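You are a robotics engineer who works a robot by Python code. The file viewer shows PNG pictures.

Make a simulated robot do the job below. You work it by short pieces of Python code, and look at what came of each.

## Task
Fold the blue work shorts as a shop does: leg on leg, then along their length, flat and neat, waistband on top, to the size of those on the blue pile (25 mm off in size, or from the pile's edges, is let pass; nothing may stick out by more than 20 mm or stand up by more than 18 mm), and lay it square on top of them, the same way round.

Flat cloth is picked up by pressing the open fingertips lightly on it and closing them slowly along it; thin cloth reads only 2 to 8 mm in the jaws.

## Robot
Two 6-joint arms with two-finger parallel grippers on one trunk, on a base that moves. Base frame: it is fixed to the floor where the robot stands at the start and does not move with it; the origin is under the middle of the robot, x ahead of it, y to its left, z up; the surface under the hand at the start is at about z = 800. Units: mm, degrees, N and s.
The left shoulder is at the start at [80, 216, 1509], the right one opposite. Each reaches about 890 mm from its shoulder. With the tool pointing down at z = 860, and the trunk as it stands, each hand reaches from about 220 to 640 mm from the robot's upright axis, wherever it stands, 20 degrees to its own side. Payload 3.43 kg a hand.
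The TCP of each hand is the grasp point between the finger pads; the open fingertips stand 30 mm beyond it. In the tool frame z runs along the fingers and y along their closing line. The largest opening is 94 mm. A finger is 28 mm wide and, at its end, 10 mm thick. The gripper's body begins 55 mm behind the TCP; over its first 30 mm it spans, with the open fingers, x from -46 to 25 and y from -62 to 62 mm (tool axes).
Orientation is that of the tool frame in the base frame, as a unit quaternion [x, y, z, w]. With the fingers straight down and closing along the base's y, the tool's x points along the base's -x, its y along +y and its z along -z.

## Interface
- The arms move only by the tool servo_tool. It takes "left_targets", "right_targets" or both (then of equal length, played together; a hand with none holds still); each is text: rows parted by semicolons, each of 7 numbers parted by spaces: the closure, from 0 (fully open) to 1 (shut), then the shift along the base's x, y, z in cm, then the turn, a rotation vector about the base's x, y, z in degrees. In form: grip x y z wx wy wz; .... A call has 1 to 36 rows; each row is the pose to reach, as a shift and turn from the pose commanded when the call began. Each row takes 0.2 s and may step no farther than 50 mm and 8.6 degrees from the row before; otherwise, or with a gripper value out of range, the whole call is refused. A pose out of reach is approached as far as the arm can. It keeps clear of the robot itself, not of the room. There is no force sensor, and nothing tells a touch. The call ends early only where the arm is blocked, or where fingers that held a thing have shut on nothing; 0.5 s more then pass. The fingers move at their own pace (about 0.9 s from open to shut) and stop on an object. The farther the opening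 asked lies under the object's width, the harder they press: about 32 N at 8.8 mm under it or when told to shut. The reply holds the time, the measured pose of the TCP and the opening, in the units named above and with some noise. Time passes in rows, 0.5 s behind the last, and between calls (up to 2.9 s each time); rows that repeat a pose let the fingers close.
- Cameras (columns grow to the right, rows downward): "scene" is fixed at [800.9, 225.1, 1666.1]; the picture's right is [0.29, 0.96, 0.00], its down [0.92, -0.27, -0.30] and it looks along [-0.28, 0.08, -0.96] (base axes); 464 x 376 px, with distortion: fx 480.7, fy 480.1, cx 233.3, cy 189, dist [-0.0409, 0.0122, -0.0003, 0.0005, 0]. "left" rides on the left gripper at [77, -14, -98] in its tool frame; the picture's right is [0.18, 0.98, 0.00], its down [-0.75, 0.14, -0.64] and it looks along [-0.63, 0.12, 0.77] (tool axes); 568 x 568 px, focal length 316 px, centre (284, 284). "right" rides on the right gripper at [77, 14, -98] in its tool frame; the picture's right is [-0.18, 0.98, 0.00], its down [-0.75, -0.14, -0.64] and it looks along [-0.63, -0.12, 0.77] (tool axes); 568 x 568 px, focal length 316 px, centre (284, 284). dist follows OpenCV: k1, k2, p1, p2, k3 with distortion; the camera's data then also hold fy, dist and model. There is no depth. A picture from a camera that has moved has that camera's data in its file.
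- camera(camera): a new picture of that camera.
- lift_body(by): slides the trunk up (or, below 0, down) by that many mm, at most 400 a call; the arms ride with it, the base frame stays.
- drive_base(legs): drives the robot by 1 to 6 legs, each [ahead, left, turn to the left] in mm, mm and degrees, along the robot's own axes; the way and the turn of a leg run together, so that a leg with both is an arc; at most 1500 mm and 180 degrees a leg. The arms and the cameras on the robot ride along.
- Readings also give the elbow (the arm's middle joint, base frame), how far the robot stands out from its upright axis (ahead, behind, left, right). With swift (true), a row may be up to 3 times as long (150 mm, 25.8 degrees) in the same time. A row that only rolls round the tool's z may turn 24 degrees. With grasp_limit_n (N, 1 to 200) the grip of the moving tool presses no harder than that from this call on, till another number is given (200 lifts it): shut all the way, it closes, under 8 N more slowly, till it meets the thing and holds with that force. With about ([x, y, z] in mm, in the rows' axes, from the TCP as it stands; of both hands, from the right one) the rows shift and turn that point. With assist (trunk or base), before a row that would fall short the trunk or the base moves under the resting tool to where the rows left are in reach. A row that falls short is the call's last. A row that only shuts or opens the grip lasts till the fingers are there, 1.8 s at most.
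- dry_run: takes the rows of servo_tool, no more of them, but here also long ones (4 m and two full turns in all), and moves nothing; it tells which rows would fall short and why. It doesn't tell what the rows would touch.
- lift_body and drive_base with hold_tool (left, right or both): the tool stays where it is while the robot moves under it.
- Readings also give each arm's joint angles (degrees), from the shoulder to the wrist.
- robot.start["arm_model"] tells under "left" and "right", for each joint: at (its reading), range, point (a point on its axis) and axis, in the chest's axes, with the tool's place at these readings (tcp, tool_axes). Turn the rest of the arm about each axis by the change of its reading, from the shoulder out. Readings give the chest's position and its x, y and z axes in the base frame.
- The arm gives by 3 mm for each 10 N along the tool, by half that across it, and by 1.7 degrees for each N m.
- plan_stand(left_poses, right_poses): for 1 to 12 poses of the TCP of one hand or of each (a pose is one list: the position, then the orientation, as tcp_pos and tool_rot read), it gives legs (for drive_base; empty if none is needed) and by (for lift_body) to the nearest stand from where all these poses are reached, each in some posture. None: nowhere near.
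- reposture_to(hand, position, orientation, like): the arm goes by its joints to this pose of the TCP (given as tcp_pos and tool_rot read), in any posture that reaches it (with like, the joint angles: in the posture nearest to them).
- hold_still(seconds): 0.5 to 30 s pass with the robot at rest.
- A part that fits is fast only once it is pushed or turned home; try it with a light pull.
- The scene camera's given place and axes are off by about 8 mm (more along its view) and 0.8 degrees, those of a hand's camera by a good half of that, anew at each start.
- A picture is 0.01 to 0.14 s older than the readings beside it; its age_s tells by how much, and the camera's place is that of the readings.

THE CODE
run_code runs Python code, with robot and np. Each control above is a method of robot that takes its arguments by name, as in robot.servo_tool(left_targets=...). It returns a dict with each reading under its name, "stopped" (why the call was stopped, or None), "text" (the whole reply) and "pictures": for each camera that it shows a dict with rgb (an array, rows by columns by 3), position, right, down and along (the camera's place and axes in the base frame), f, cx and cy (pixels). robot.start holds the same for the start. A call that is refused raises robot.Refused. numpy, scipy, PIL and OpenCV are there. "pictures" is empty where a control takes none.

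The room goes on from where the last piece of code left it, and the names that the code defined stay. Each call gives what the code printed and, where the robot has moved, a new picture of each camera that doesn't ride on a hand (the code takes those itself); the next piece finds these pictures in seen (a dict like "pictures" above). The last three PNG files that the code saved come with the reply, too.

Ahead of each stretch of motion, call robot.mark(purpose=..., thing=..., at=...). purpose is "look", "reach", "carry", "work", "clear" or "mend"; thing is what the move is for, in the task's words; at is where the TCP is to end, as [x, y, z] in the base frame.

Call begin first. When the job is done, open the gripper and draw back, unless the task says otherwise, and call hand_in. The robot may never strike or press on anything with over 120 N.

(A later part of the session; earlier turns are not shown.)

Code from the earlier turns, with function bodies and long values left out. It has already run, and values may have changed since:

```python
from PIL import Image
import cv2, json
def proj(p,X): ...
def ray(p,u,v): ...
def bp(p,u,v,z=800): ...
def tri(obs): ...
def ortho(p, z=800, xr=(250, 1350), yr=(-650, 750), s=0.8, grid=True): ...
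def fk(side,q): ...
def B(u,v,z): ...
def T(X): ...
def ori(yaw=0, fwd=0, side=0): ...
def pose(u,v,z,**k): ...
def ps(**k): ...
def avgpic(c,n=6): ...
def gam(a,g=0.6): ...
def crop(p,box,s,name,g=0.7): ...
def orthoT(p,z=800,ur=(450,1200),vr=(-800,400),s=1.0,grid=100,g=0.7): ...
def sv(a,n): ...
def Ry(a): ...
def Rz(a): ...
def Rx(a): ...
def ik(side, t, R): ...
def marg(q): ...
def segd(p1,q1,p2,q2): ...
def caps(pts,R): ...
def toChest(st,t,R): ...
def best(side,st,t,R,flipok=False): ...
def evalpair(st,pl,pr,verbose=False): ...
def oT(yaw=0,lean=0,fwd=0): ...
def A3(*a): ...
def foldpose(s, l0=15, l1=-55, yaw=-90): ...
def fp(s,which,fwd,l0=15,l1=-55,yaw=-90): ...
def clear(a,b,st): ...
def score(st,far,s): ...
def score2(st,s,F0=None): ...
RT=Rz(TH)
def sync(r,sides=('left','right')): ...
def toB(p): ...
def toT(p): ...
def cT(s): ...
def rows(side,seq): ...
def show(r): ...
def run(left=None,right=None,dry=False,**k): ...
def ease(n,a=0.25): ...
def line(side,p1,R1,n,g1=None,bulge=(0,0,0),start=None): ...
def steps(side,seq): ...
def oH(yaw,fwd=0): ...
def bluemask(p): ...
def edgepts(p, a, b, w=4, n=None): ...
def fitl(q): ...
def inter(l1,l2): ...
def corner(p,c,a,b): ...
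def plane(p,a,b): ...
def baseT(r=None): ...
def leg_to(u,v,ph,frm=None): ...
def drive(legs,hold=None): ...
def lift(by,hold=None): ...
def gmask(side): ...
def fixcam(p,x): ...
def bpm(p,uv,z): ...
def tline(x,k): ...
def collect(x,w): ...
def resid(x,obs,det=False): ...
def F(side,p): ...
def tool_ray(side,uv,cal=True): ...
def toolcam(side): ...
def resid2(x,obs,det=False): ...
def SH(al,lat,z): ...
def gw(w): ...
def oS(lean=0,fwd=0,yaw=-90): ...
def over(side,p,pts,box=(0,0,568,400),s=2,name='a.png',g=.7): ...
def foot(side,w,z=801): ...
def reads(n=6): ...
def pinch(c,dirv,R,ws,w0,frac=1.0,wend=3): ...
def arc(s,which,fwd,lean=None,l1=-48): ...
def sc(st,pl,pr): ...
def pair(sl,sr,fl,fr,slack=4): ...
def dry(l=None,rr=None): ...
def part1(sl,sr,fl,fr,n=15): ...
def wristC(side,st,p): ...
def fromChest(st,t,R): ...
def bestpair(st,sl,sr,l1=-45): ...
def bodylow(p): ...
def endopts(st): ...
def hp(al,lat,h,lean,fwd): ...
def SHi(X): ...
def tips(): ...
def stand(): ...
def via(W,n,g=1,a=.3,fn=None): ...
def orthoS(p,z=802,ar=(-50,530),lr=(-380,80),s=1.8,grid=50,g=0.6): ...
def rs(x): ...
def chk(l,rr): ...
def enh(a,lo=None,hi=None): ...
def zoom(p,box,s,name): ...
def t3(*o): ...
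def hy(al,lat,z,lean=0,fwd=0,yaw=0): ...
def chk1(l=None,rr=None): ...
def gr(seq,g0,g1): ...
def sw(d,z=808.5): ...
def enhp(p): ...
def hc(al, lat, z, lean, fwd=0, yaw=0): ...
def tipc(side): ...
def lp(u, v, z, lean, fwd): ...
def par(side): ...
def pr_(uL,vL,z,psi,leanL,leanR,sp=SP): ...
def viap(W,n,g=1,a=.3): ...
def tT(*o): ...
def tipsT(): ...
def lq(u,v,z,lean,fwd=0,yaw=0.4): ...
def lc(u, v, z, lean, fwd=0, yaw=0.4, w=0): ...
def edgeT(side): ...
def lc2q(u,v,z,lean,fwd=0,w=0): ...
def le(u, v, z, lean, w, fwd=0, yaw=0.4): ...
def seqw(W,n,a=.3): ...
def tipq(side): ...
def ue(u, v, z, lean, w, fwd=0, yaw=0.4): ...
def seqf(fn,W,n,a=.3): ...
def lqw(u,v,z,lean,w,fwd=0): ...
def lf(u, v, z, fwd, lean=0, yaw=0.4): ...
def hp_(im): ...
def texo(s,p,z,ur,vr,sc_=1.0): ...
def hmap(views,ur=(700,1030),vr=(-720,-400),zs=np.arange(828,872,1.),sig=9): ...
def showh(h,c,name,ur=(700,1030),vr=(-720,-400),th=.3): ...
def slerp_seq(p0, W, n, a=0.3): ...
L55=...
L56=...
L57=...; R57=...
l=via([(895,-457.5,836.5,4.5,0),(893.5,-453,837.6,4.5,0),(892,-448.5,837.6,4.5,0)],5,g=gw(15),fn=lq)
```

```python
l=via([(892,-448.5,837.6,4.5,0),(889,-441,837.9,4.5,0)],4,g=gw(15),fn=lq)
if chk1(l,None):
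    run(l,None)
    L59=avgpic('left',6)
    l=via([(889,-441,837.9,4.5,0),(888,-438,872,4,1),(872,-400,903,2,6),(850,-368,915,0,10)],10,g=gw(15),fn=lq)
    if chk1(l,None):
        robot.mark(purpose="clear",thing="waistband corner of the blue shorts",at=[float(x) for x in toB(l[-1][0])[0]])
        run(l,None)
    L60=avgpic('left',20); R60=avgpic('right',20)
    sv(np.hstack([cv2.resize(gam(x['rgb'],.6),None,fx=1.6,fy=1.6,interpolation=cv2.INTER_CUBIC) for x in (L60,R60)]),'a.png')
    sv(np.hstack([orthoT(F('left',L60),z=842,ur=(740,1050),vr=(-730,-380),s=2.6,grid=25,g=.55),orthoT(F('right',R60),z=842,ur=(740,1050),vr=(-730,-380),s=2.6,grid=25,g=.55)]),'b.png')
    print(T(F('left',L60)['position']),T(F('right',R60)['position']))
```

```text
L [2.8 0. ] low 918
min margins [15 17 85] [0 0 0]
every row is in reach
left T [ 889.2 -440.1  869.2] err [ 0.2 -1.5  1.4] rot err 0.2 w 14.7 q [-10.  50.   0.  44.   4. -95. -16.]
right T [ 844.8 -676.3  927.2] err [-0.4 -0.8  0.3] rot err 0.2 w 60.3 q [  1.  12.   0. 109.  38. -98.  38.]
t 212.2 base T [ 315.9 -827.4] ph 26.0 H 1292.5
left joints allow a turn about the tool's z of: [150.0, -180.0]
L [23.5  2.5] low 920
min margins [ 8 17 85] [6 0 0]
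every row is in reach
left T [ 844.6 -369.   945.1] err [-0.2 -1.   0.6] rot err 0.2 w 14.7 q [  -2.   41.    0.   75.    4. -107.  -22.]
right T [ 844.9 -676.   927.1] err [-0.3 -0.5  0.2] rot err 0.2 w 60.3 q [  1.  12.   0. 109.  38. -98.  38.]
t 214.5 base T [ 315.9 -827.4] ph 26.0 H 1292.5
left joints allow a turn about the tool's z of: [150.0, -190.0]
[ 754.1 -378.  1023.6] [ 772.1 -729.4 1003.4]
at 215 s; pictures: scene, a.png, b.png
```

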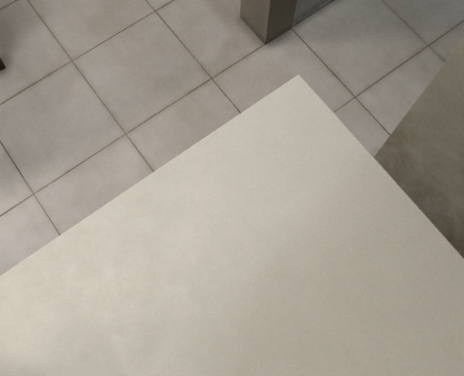

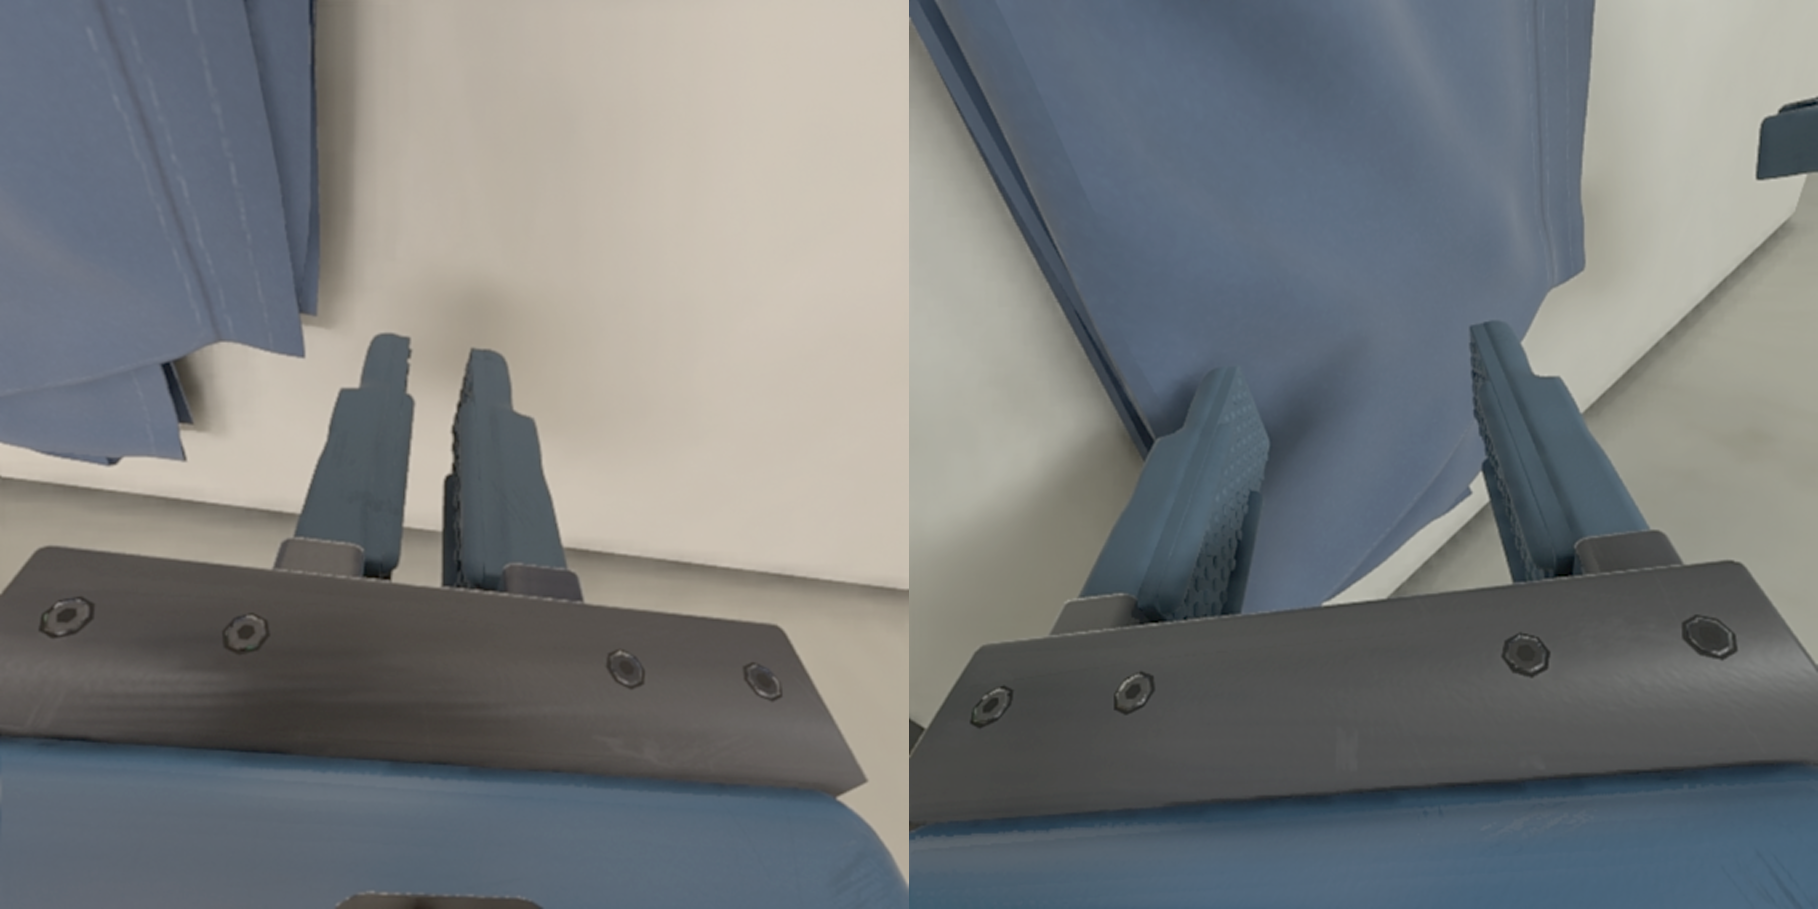

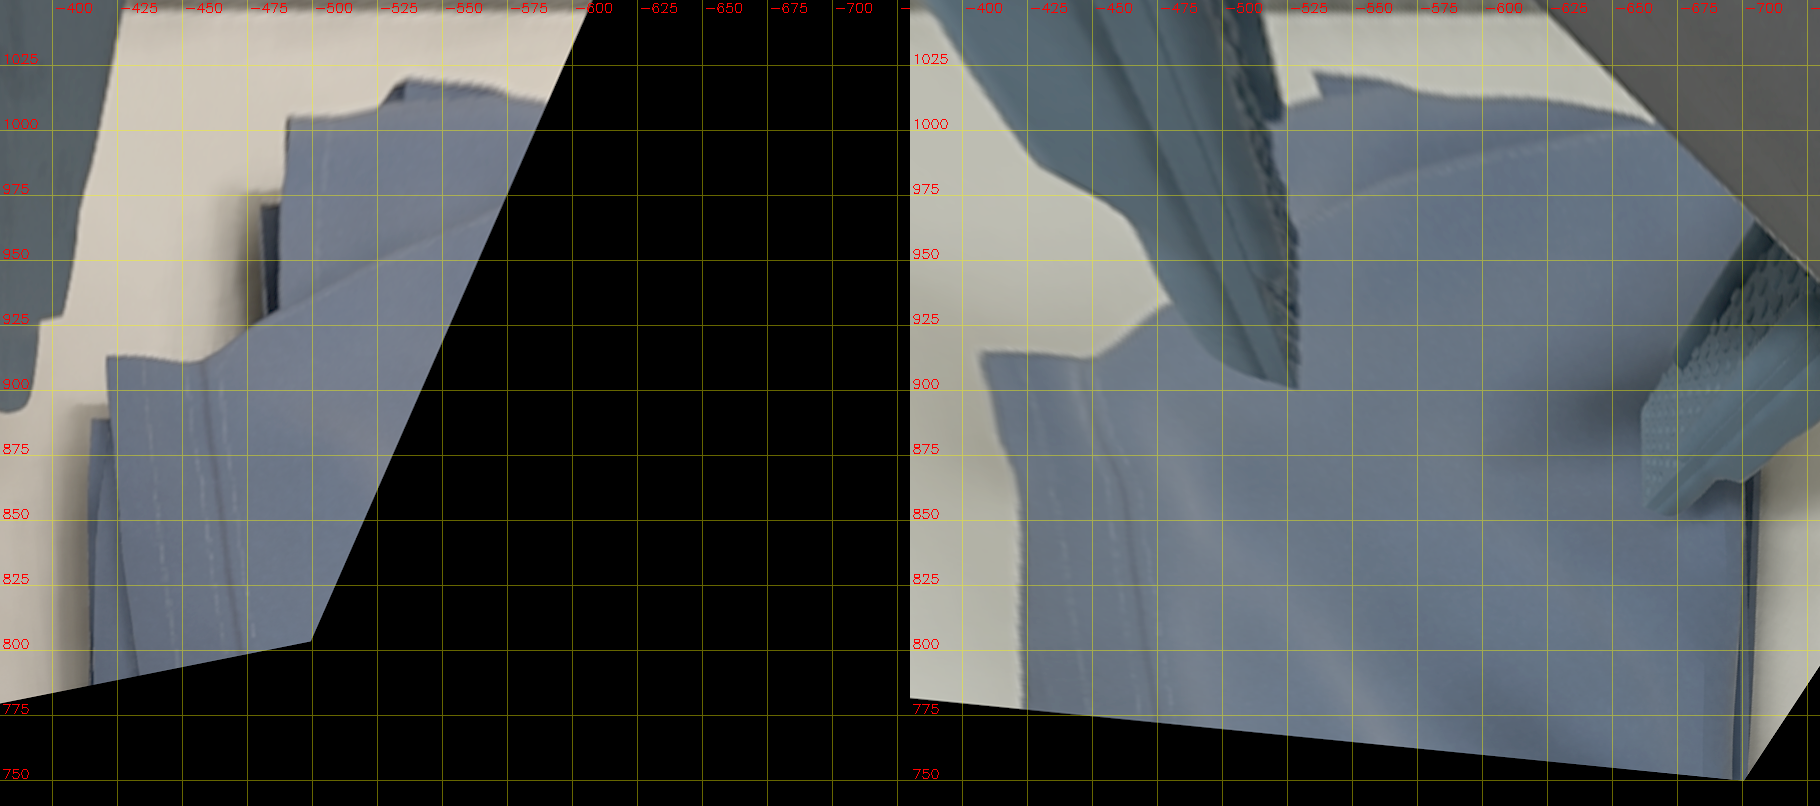

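```python
print('tab',tT(('left',L60,190.3,223),('right',R60,422.5,167.5)))
st=stand()
PL=[lq(775,-420,922,0,20),lq(690,-400,935,0,32)]; PR=[lq(790,-680,928,-35,10),lq(700,-720,935,-30,24)]
for a,b in zip(PL,PR): print(sc(st,a,b),np.round(a[0]+a[1]@A3(77,-14,-98)),np.round(b[0]+b[1]@A3(77,14,-98)))
n=6
l=[(p,0) for p in slerp_seq(cT('left'),[PL[0]],n)]; rr=[(p,0) for p in slerp_seq(cT('right'),[PR[0]],n)]
if chk1(l,rr):
    robot.mark(purpose="clear",thing="folded blue shorts",at=[float(x) for x in toB(rr[-1][0])[0]])
    run(l,rr)
    L61=avgpic('left',20); R61=avgpic('right',20)
    sv(np.hstack([cv2.resize(gam(x['rgb'],.6),None,fx=1.6,fy=1.6,interpolation=cv2.INTER_CUBIC) for x in (L61,R61)]),'a.png')
    sv(np.hstack([orthoT(F('left',L61),z=842,ur=(680,1050),vr=(-730,-380),s=2.6,grid=25,g=.55),orthoT(F('right',R61),z=842,ur=(680,1050),vr=(-730,-380),s=2.6,grid=25,g=.55)]),'b.png')
    print(T(F('left',L61)['position']),T(F('right',R61)['position']))
```

```text
tab (array([ 908. , -419.5,  848. ]), [array([-0.1,  0.8]), array([-0.3, -0.5])])
(4, 13, 72) [ 659. -435. 1016.] [ 692. -734. 1028.]
(8, 0, 72) [ 557. -415. 1003.] [ 578. -752. 1016.]
L [22.8  2.4] low 986
R [16.4  3. ] low 927
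min margins [ 4 13 72] [3 4 5]
every row is in reach
left T [ 764.7 -420.4  950.2] err [ 0.  -0.3  0. ] rot err 0.3 w 93.6 q [  -2.   22.    0.  107.    8. -111.  -19.]
right T [ 785.1 -697.9  952.8] err [ 0.2 -0.9  0.6] rot err 0.3 w 94.0 q [  -7.    3.    0.  129.   23. -102.   47.]
t 216.3 base T [ 315.9 -827.4] ph 26.0 H 1292.5
left joints allow a turn about the tool's z of: [150.0, -190.0]
right joints allow a turn about the tool's z of: [120.0, -210.0]
[ 662.2 -429.6 1011.8] [ 697.4 -732.6 1023.9]
at 216 s; pictures: scene, a.png, b.png
```

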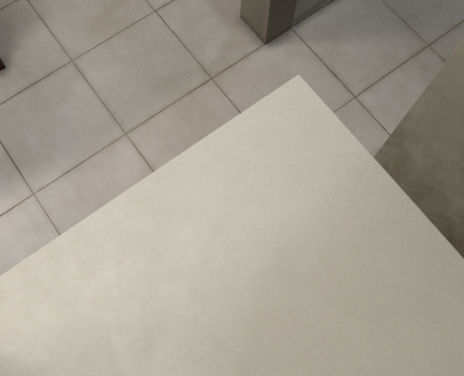

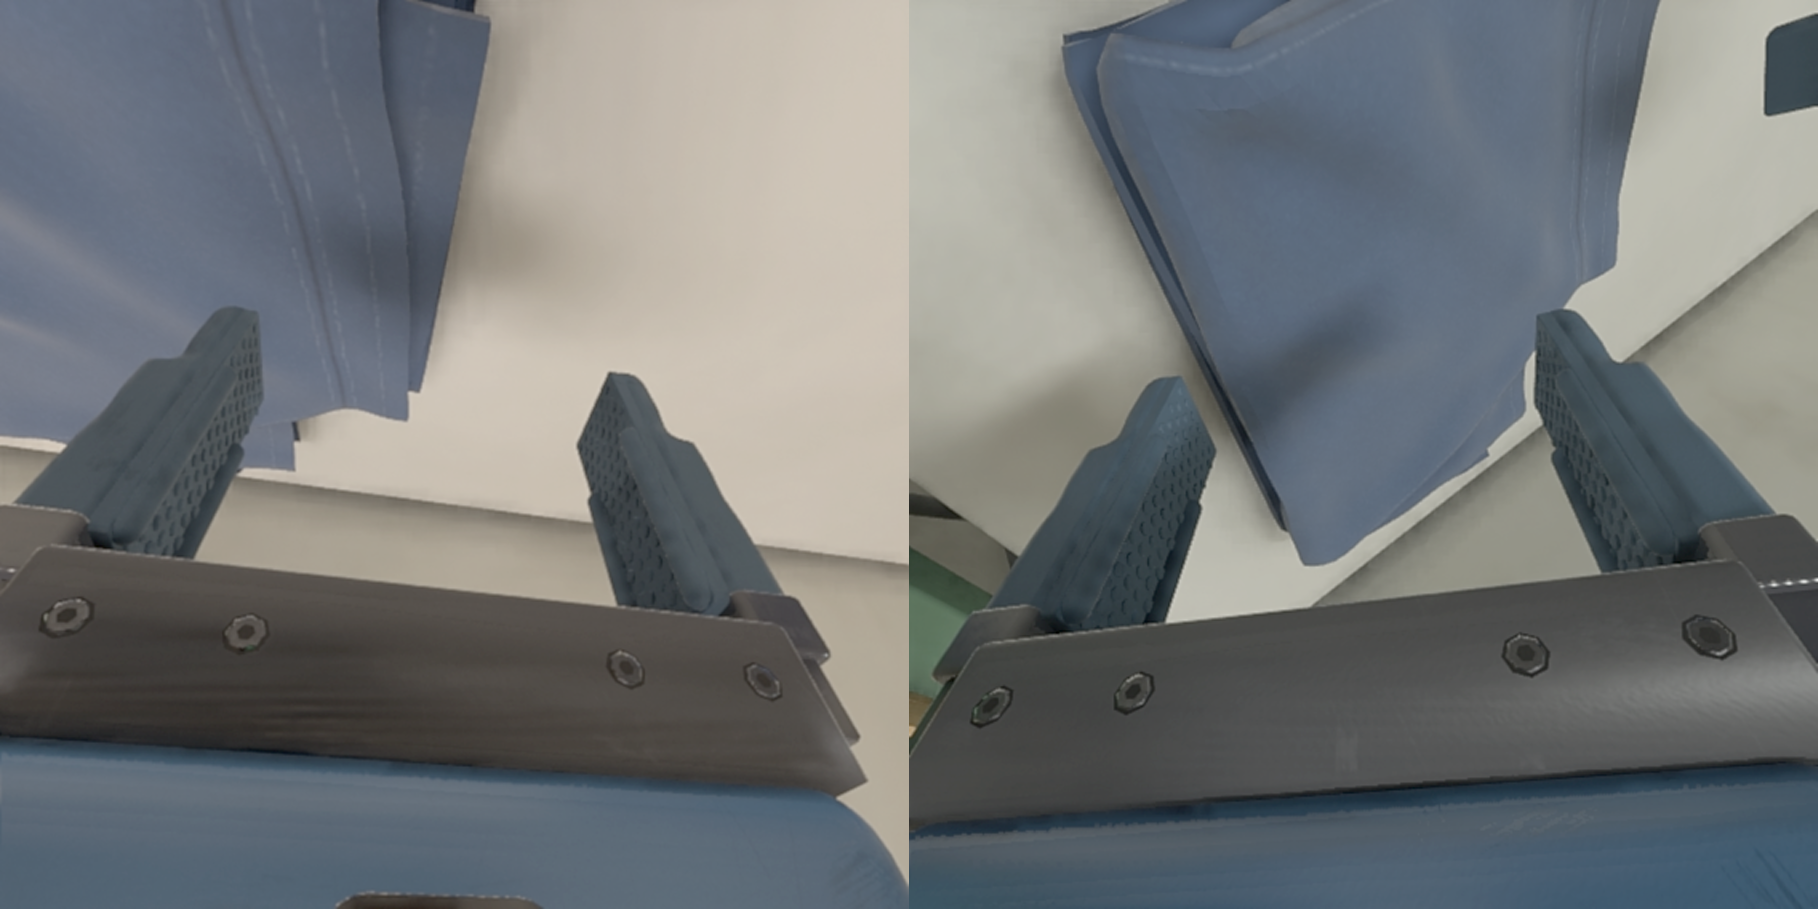

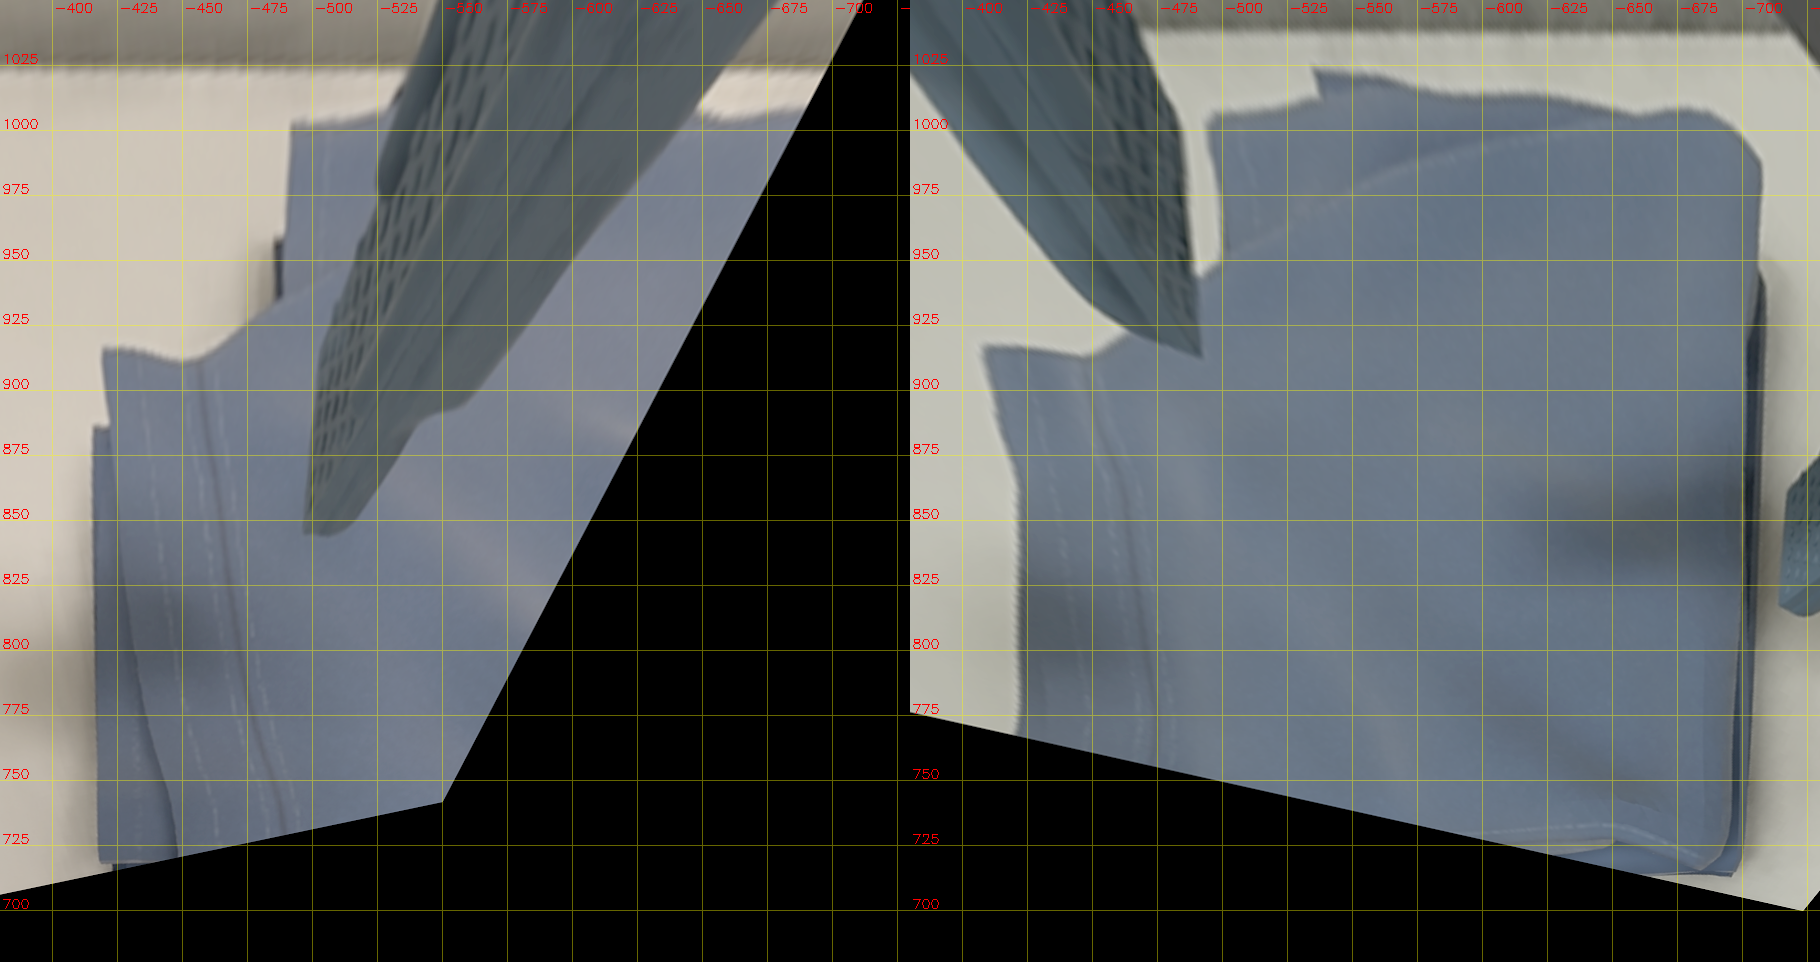

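```python
for cand in (lq(680,-730,915,-30,30),lq(690,-730,915,-38,28),lq(690,-740,905,-30,28)):
    print(sc(st,PL[1],cand),np.round(cand[0]+cand[1]@A3(77,14,-98)))
PL2=lq(660,-440,925,0,36); PR2=lq(675,-730,912,-32,32)
n=7
l=[(p,0) for p in slerp_seq(cT('left'),[PL2],n)]; rr=[(p,0) for p in slerp_seq(cT('right'),[PR2],n)]
print([np.round(x[0][0]+30*x[0][1][:,2]-57*x[0][1][:,1],1) for x in rr])
if chk1(l,rr):
    robot.mark(purpose="clear",thing="folded blue shorts",at=[float(x) for x in toB(rr[-1][0])[0]])
    run(l,rr)
    L62=avgpic('left',20); R62=avgpic('right',20)
    sv(np.hstack([cv2.resize(gam(x['rgb'],.6),None,fx=1.6,fy=1.6,interpolation=cv2.INTER_CUBIC) for x in (L62,R62)]),'a.png')
    sv(np.hstack([orthoT(F('left',L62),z=847,ur=(670,1050),vr=(-730,-380),s=2.6,grid=25,g=.55),orthoT(F('right',R62),z=847,ur=(670,1050),vr=(-730,-380),s=2.6,grid=25,g=.55)]),'b.png')
    print(T(F('left',L62)['position']),T(F('right',R62)['position']))
```

```text
(8, 0, 78) [ 549. -755.  985.]
(8, 0, 78) [ 562. -767.  984.]
(8, 0, 78) [ 562. -767.  979.]
[array([ 784.8, -729.2,  894.6]), array([ 768.1, -736.7,  892.7]), array([ 744.7, -747.3,  889.9]), array([ 721.2, -757.8,  887.2]), array([ 697.8, -768.3,  884.4]), array([ 681. , -775.8,  882.5]), array([ 675.3, -778.3,  881.8])]
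L [25.3  3.3] low 951
R [27.6  4.5] low 922
min margins [ 4  0 68] [0 5 1]
every row is in reach
left T [ 642.6 -440.4  948.7] err [ 0.2 -0.3 -0.6] rot err 0.3 w 93.6 q [   9.   -3.    0.  135.   19. -101.  -25.]
right T [ 659.5 -744.1  932.9] err [ 0.3 -0.5 -0.7] rot err 0.1 w 94.0 q [-39. -26.   0. 147. -17. -80.  71.]
t 218.8 base T [ 315.9 -827.4] ph 26.0 H 1292.5
left joints allow a turn about the tool's z of: [140.0, -190.0]
right joints allow a turn about the tool's z of: [100.0, -240.0]
[ 527.2 -449.7  979.9] [ 549.1 -754.   972.8]
at 219 s; pictures: scene, a.png, b.png
```

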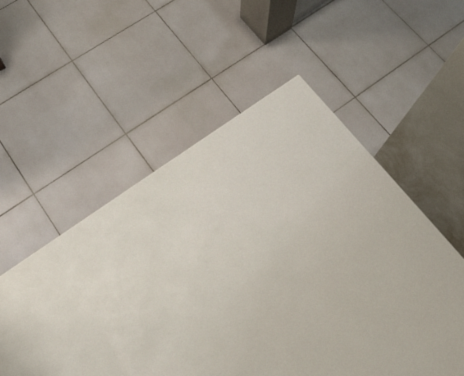

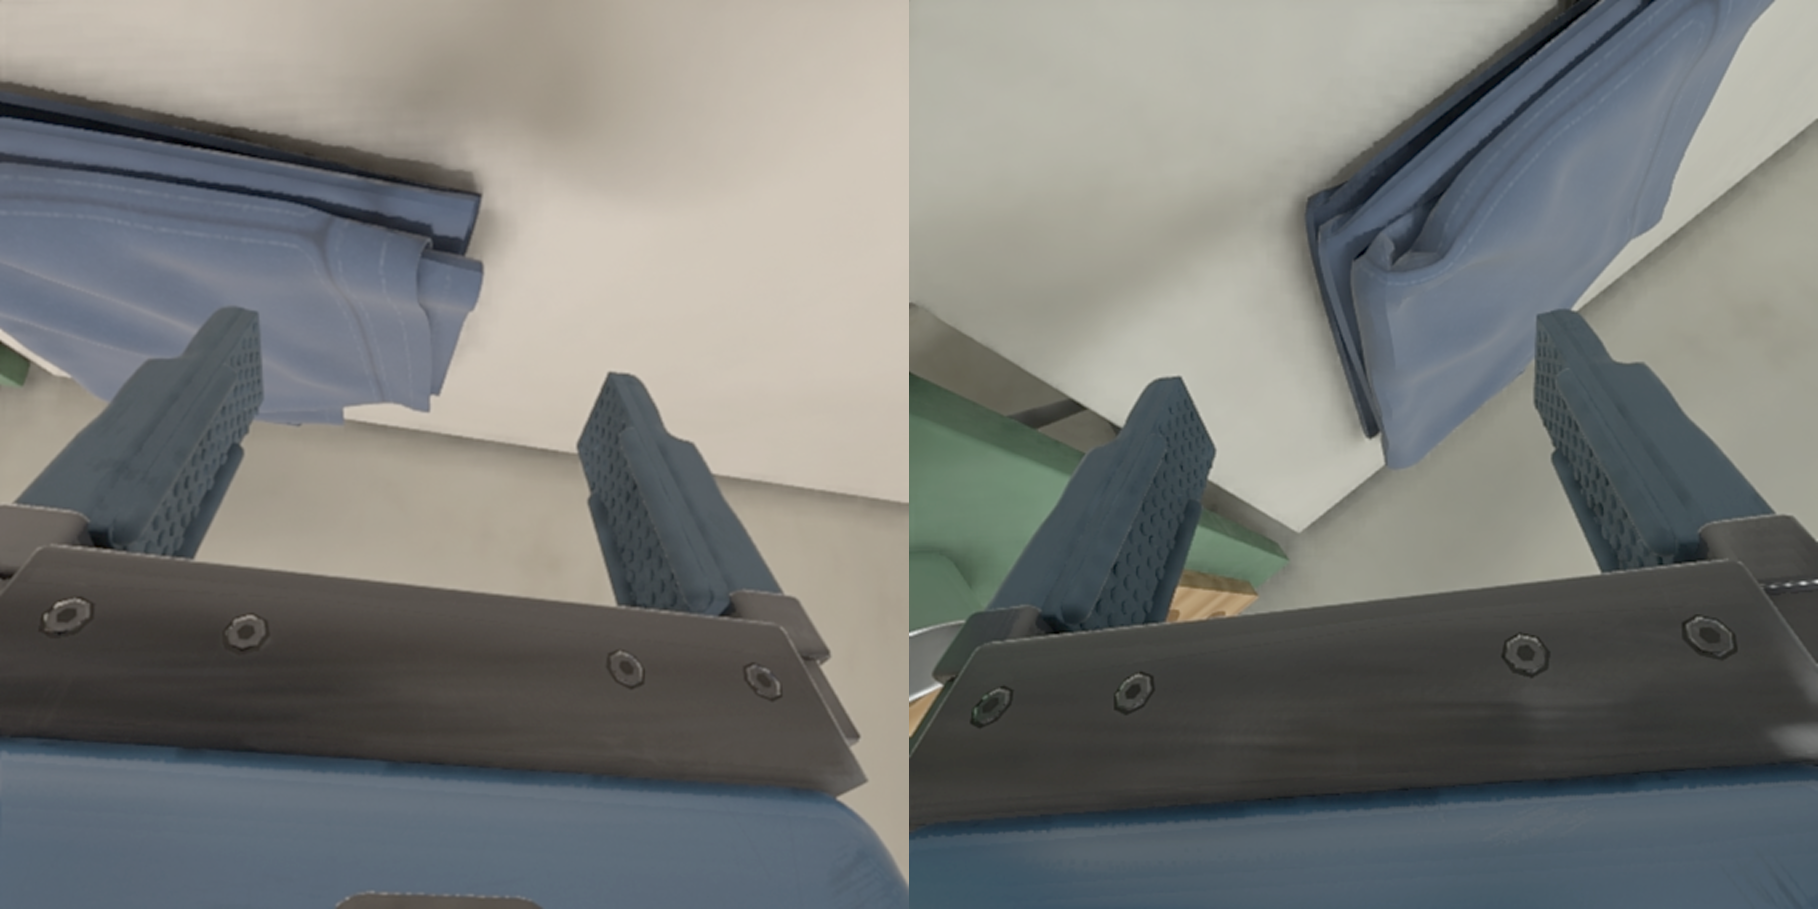

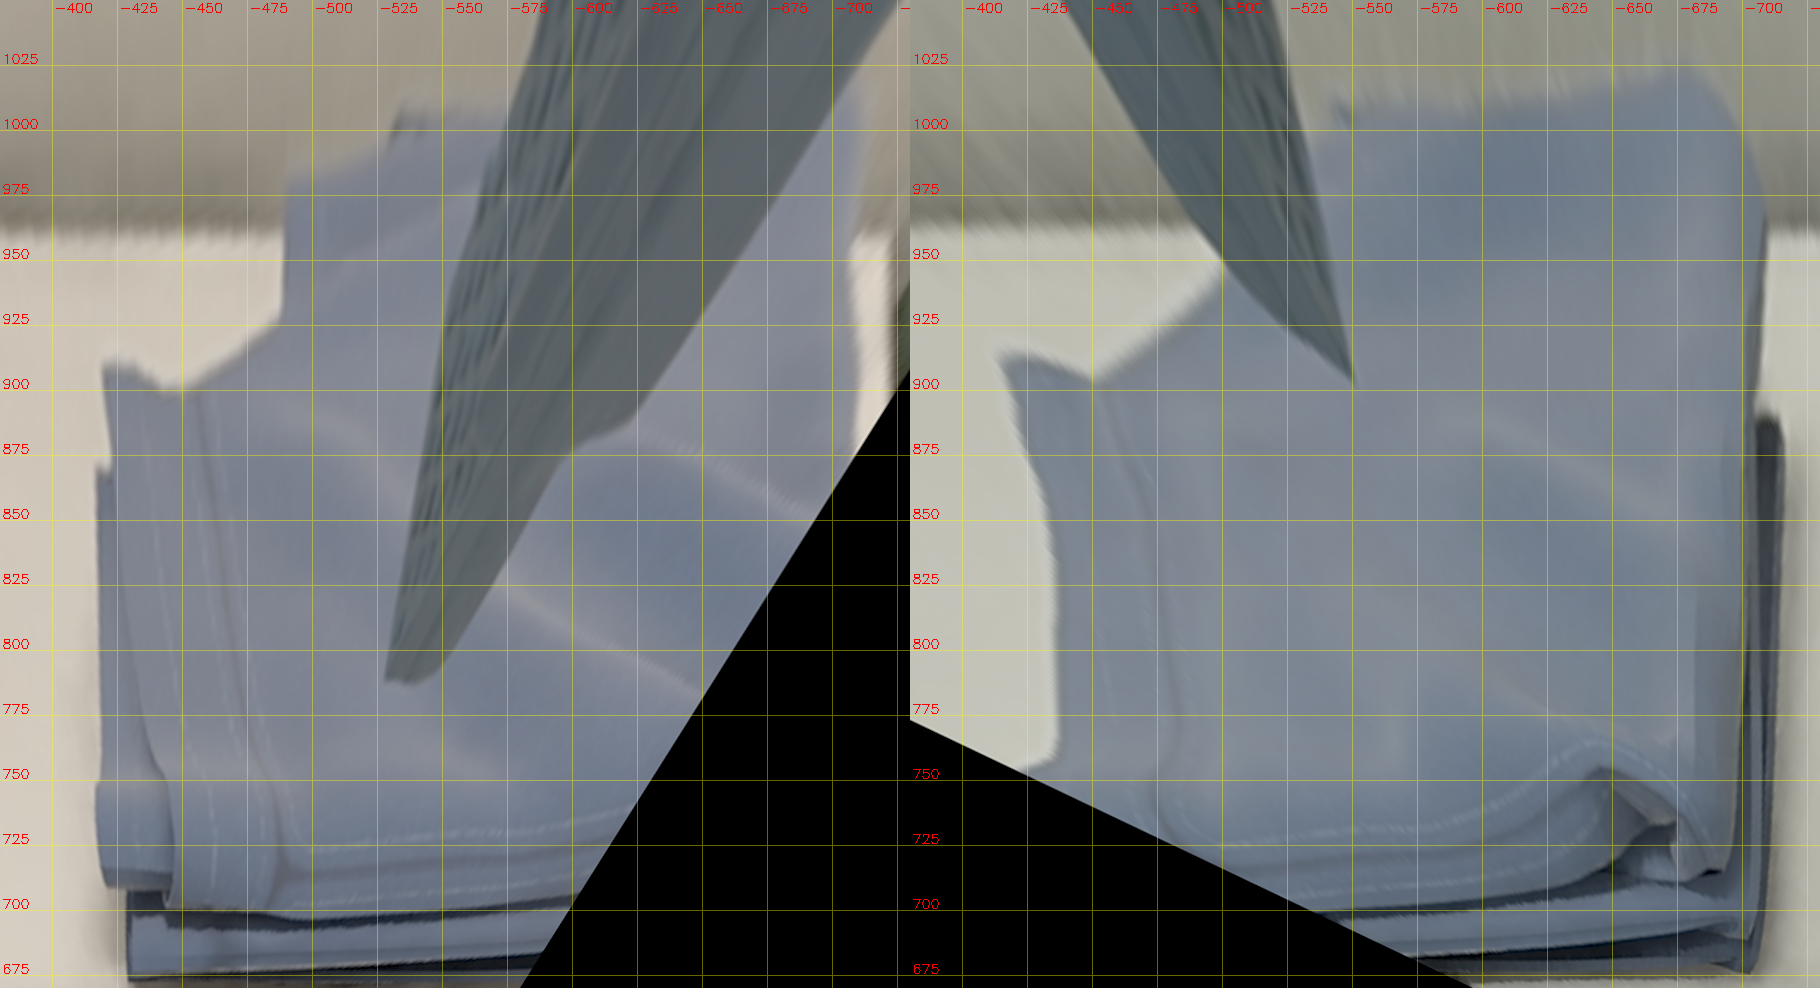

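```python
R62=avgpic('right',24); L62=avgpic('left',24)
crop(R62,(230,90,390,250),7,'a.png',g=.5)
zs=np.arange(830,880,1.)
h,c=hmap([('right',R61),('right',R62)],zs=zs,sig=7); 
def showh2(h,c,name,ur=(700,1030),vr=(-720,-400),th=.3):
    im=cv2.applyColorMap(np.clip((h-835)/40*255,0,255).astype(np.uint8),cv2.COLORMAP_TURBO)[...,::-1].copy(); im[c<th]=40
    im=cv2.resize(im,None,fx=3,fy=3,interpolation=cv2.INTER_NEAREST)
    for u in range(710,1030,15):
        for v in range(-700,-400,15):
            i,j=ur[1]-u,vr[1]-v
            if c[i,j]>th: cv2.putText(im,str(int(h[i,j]-800)),(j*3-8,i*3+4),0,.42,(0,0,0),1)
        cv2.putText(im,str(u),(0,(ur[1]-u)*3+4),0,.4,(255,255,255),1)
    for v in range(-700,-400,30): cv2.putText(im,str(v),((vr[1]-v)*3-18,985),0,.4,(255,255,255),1)
    sv(im,name)
showh2(h,c,'b.png',th=.3)
rowsI=[]
for z in (852,858,864,870):
    ims=[hp_(orthoT(F(s,p),z=z,ur=(700,790),vr=(-715,-540),s=4,grid=0,g=1)) for s,p in (('right',R61),('right',R62))]
    x=np.ascontiguousarray(np.dstack([ims[0],ims[1],ims[1]])); cv2.putText(x,'z=%d'%z,(5,20),0,.7,(255,255,0),2)
    for v in range(-700,-540,25): cv2.putText(x,str(v),(int((-540-v)*4)-18,355),0,.45,(255,255,0),1)
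    for u in range(725,790,25): cv2.putText(x,str(u),(2,int((790-u)*4)+4),0,.45,(255,255,0),1)
    rowsI.append(x)
sv(np.vstack([np.hstack(rowsI[:2]),np.hstack(rowsI[2:])]),'c.png')
```

```text
at 219 s; pictures: a.png, b.png, c.png
```

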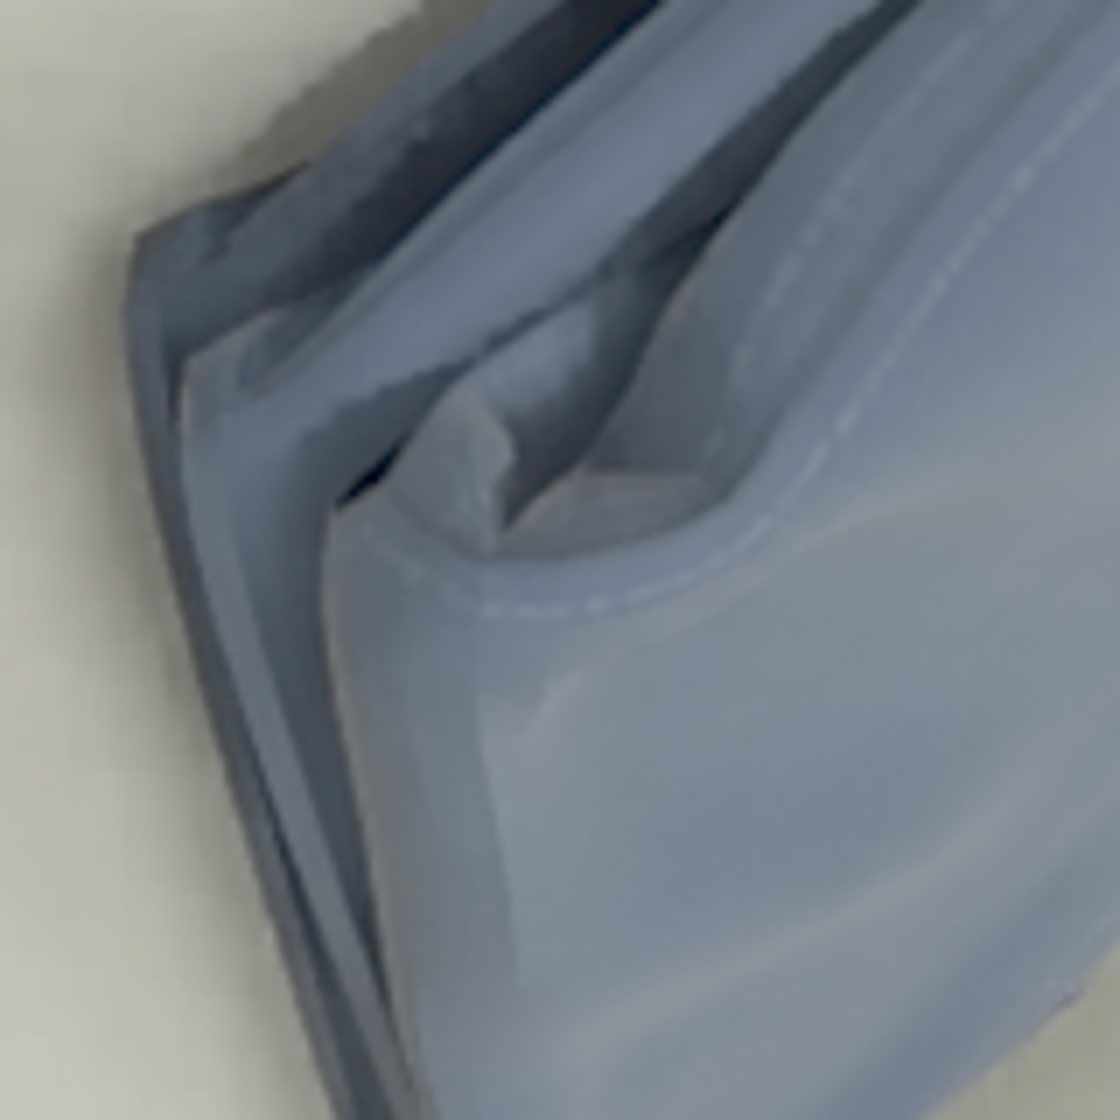

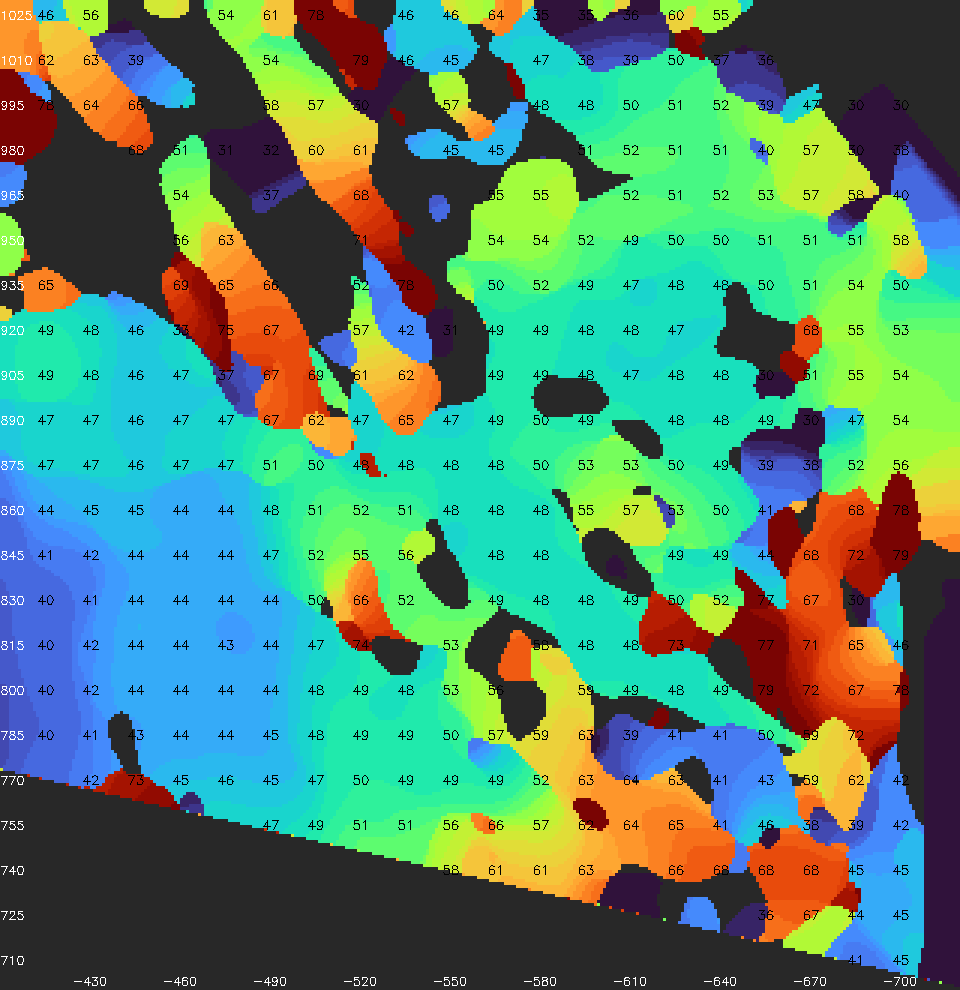

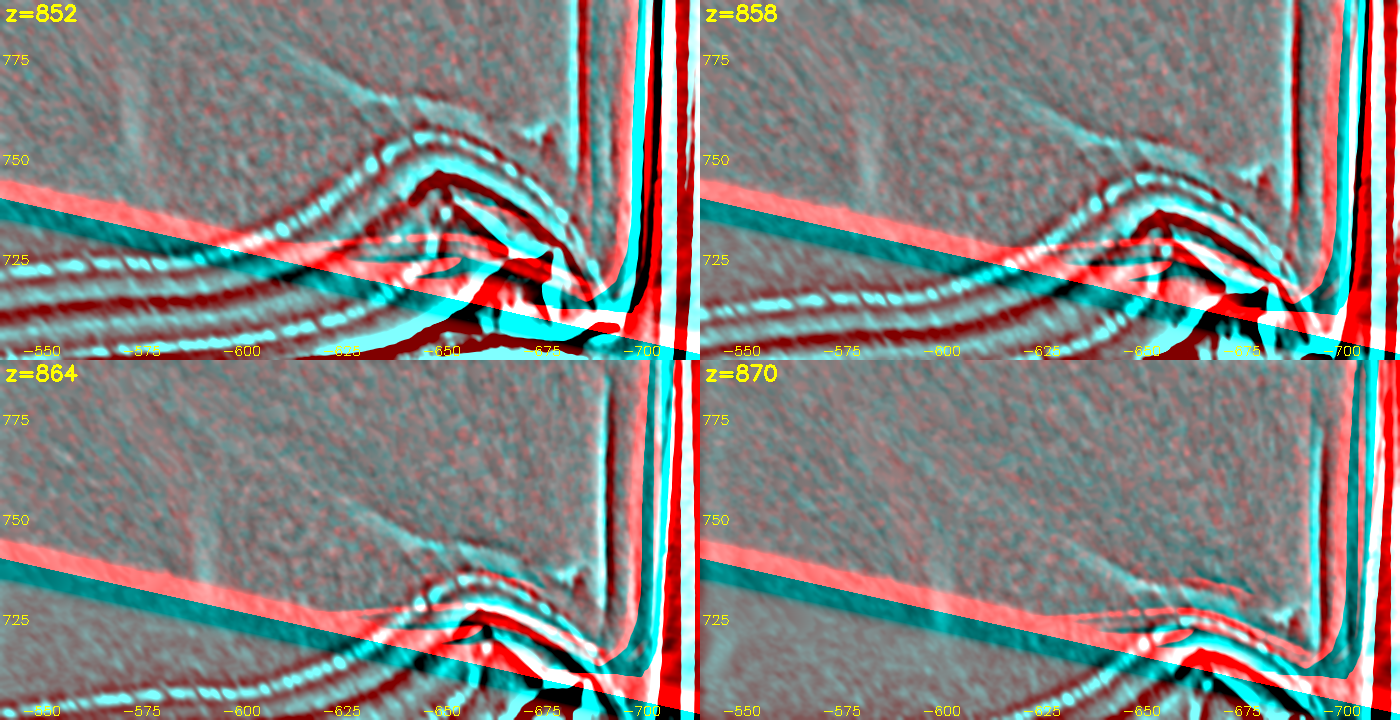

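```python
st=stand()
obsL=[lq(660,-560,905,0,36),lq(670,-540,900,0,36,-15)]
for lean in (0,-6,-12,-18):
  for fwd in (0,6,12):
    print('R',lean,fwd,[sc(st,o,lq(738,-658,z,lean,fwd)) for o,z in ((obsL[0],842),(obsL[0],885),(obsL[1],842))])
for lean in (0,-8):
  for fwd in (0,6,12):
    print('L',lean,fwd,[sc(st,lq(738,-658,z,lean,fwd),lq(760,-770,900,-50,10)) for z in (842,885)])
```

```text
R 0 0 [(6, -5, 30), (6, -12, 32), (11, -5, 57)]
R 0 6 [(6, -2, 23), (6, -9, 25), (11, -2, 52)]
R 0 12 [(6, 1, 19), (6, -6, 19), (11, 1, 47)]
R -6 0 [(6, -1, 43), (6, -8, 43), (11, -1, 66)]
R -6 6 [(6, 1, 36), (6, -5, 36), (11, 1, 61)]
R -6 12 [(6, 5, 32), (6, -2, 30), (11, 5, 56)]
R -12 0 [(6, 2, 55), (6, -4, 55), (11, 2, 68)]
R -12 6 [(6, 6, 50), (6, -1, 47), (11, 6, 68)]
R -12 12 [(6, 10, 45), (6, 2, 40), (11, 10, 66)]
R -18 0 [(6, 7, 67), (6, 0, 66), (11, 7, 68)]
R -18 6 [(6, 11, 62), (6, 3, 58), (11, 11, 68)]
R -18 12 [(6, 15, 58), (6, 7, 51), (11, 15, 68)]
L 0 0 [(-2, 14, 39), (-9, 14, 59)]
L 0 6 [(1, 14, 41), (-5, 14, 60)]
L 0 12 [(6, 14, 44), (0, 14, 62)]
L -8 0 [(-3, 14, 25), (-10, 14, 47)]
L -8 6 [(0, 14, 28), (-6, 14, 48)]
L -8 12 [(5, 14, 31), (-1, 14, 50)]
at 219 s; pictures: none, as the robot has not moved
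```

```python
for H in (1350,1375,1400):
    s_=(st[0],st[1],st[2],H)
    print(H,[sc(s_,lq(670,-540,900,0,36,-15),lq(u,v,z,0,0)) for u,v,z in ((738,-658,842),(738,-658,890),(770,-610,842),(970,-670,845))], sc(s_,lq(670,-540,900,0,36,-15),lq(970,-670,845,-10,10)))
```

```text
1350 [(19, 4, 57), (19, -3, 61), (19, 8, 33), (19, 21, 91)] (19, 28, 91)
1375 [(22, 9, 57), (22, 0, 61), (22, 12, 33), (22, 21, 88)] (22, 32, 88)
1400 [(26, 13, 57), (26, 5, 61), (26, 17, 33), (26, 13, 86)] (26, 37, 86)
at 219 s; pictures: none, as the robot has not moved
```

```python
robot.mark(purpose="reach",thing="bulging near corner of the fold of the blue shorts",at=[float(x) for x in toB(lq(738,-658,846,0,0))[0]])
lift(100)
tipsT()
n=11
pr=slerp_seq(cT('right'),[lq(715,-685,935,-16,17),lq(738,-659,882,-2,2)],n)
rr=[(p,1) for p in pr]+via([(738,-659,882,-2,2),(738,-658,845,0,0)],7,fn=lq)
pl=slerp_seq(cT('left'),[lq(670,-545,895,0,38,-17)],n+2)
l=[(p,0) for p in pl]; l+=[l[-1]]*(len(rr)-len(l))
ok=chk1(l,rr)
```

```text
left T [ 642.  -440.4 1049. ] err [-0.3 -0.3 99.7] rot err 0.3 w 93.6 q [   9.   -3.    0.  135.   20. -101.  -25.]
right T [ 659.4 -744.2 1033.1] err [ 0.2 -0.7 99.5] rot err 0.1 w 94.0 q [-39. -26.   0. 147. -17. -80.  71.]
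t 220.6 base T [ 315.9 -827.4] ph 26.0 H 1392.7
left tip T [ 659.5 -440.2 1024.7]
right tip T [ 675.2 -730.7 1011.5]
L [18.   1.9] low 916
R [26.   5.6] low 930
min margins [11  0 56] [ 0  0 16]
every row is in reach
at 221 s; pictures: scene
```

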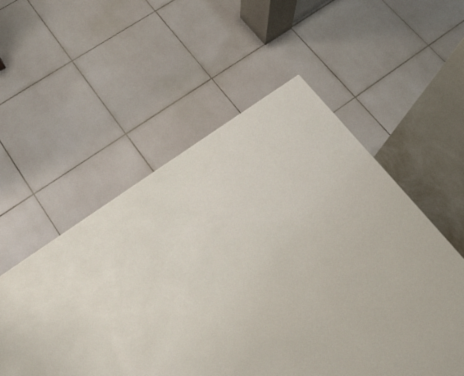

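```python
l=[(p,1) for p,_ in l]
run(l,rr)
L63=avgpic('left',12); R63=avgpic('right',8)
sv(np.hstack([cv2.resize(gam(x['rgb'],.6),None,fx=1.6,fy=1.6,interpolation=cv2.INTER_CUBIC) for x in (L63,R63)]),'a.png')
uv=proj(F('left',L63),RT@A3(730,-655,845)); print(uv,T(F('left',L63)['position']))
x,y=int(uv[0]),int(uv[1]); BOX=(x-80,y-70,x+120,y+70); crop(L63,BOX,7,'b.png',g=.5)
```

```text
left T [ 652.8 -539.6  918.5] err [ 0.5 -0.  -0.1] rot err 0.2 w 0.0 q [ -4. -15.   0. 120.  24. -75. -39.]
right T [ 737.6 -657.9  875.8] err [-0.4  0.1  0.8] rot err 0.5 w 0.0 q [ -26.   10.    0.   94.    0. -103.   52.]
t 224.6 base T [ 315.9 -827.4] ph 26.0 H 1392.7
left joints allow a turn about the tool's z of: [130.0, -210.0]
right joints allow a turn about the tool's z of: [120.0, -220.0]
[143.1 195.4] [ 538.5 -513.3  944.7]
at 225 s; pictures: scene, a.png, b.png
```

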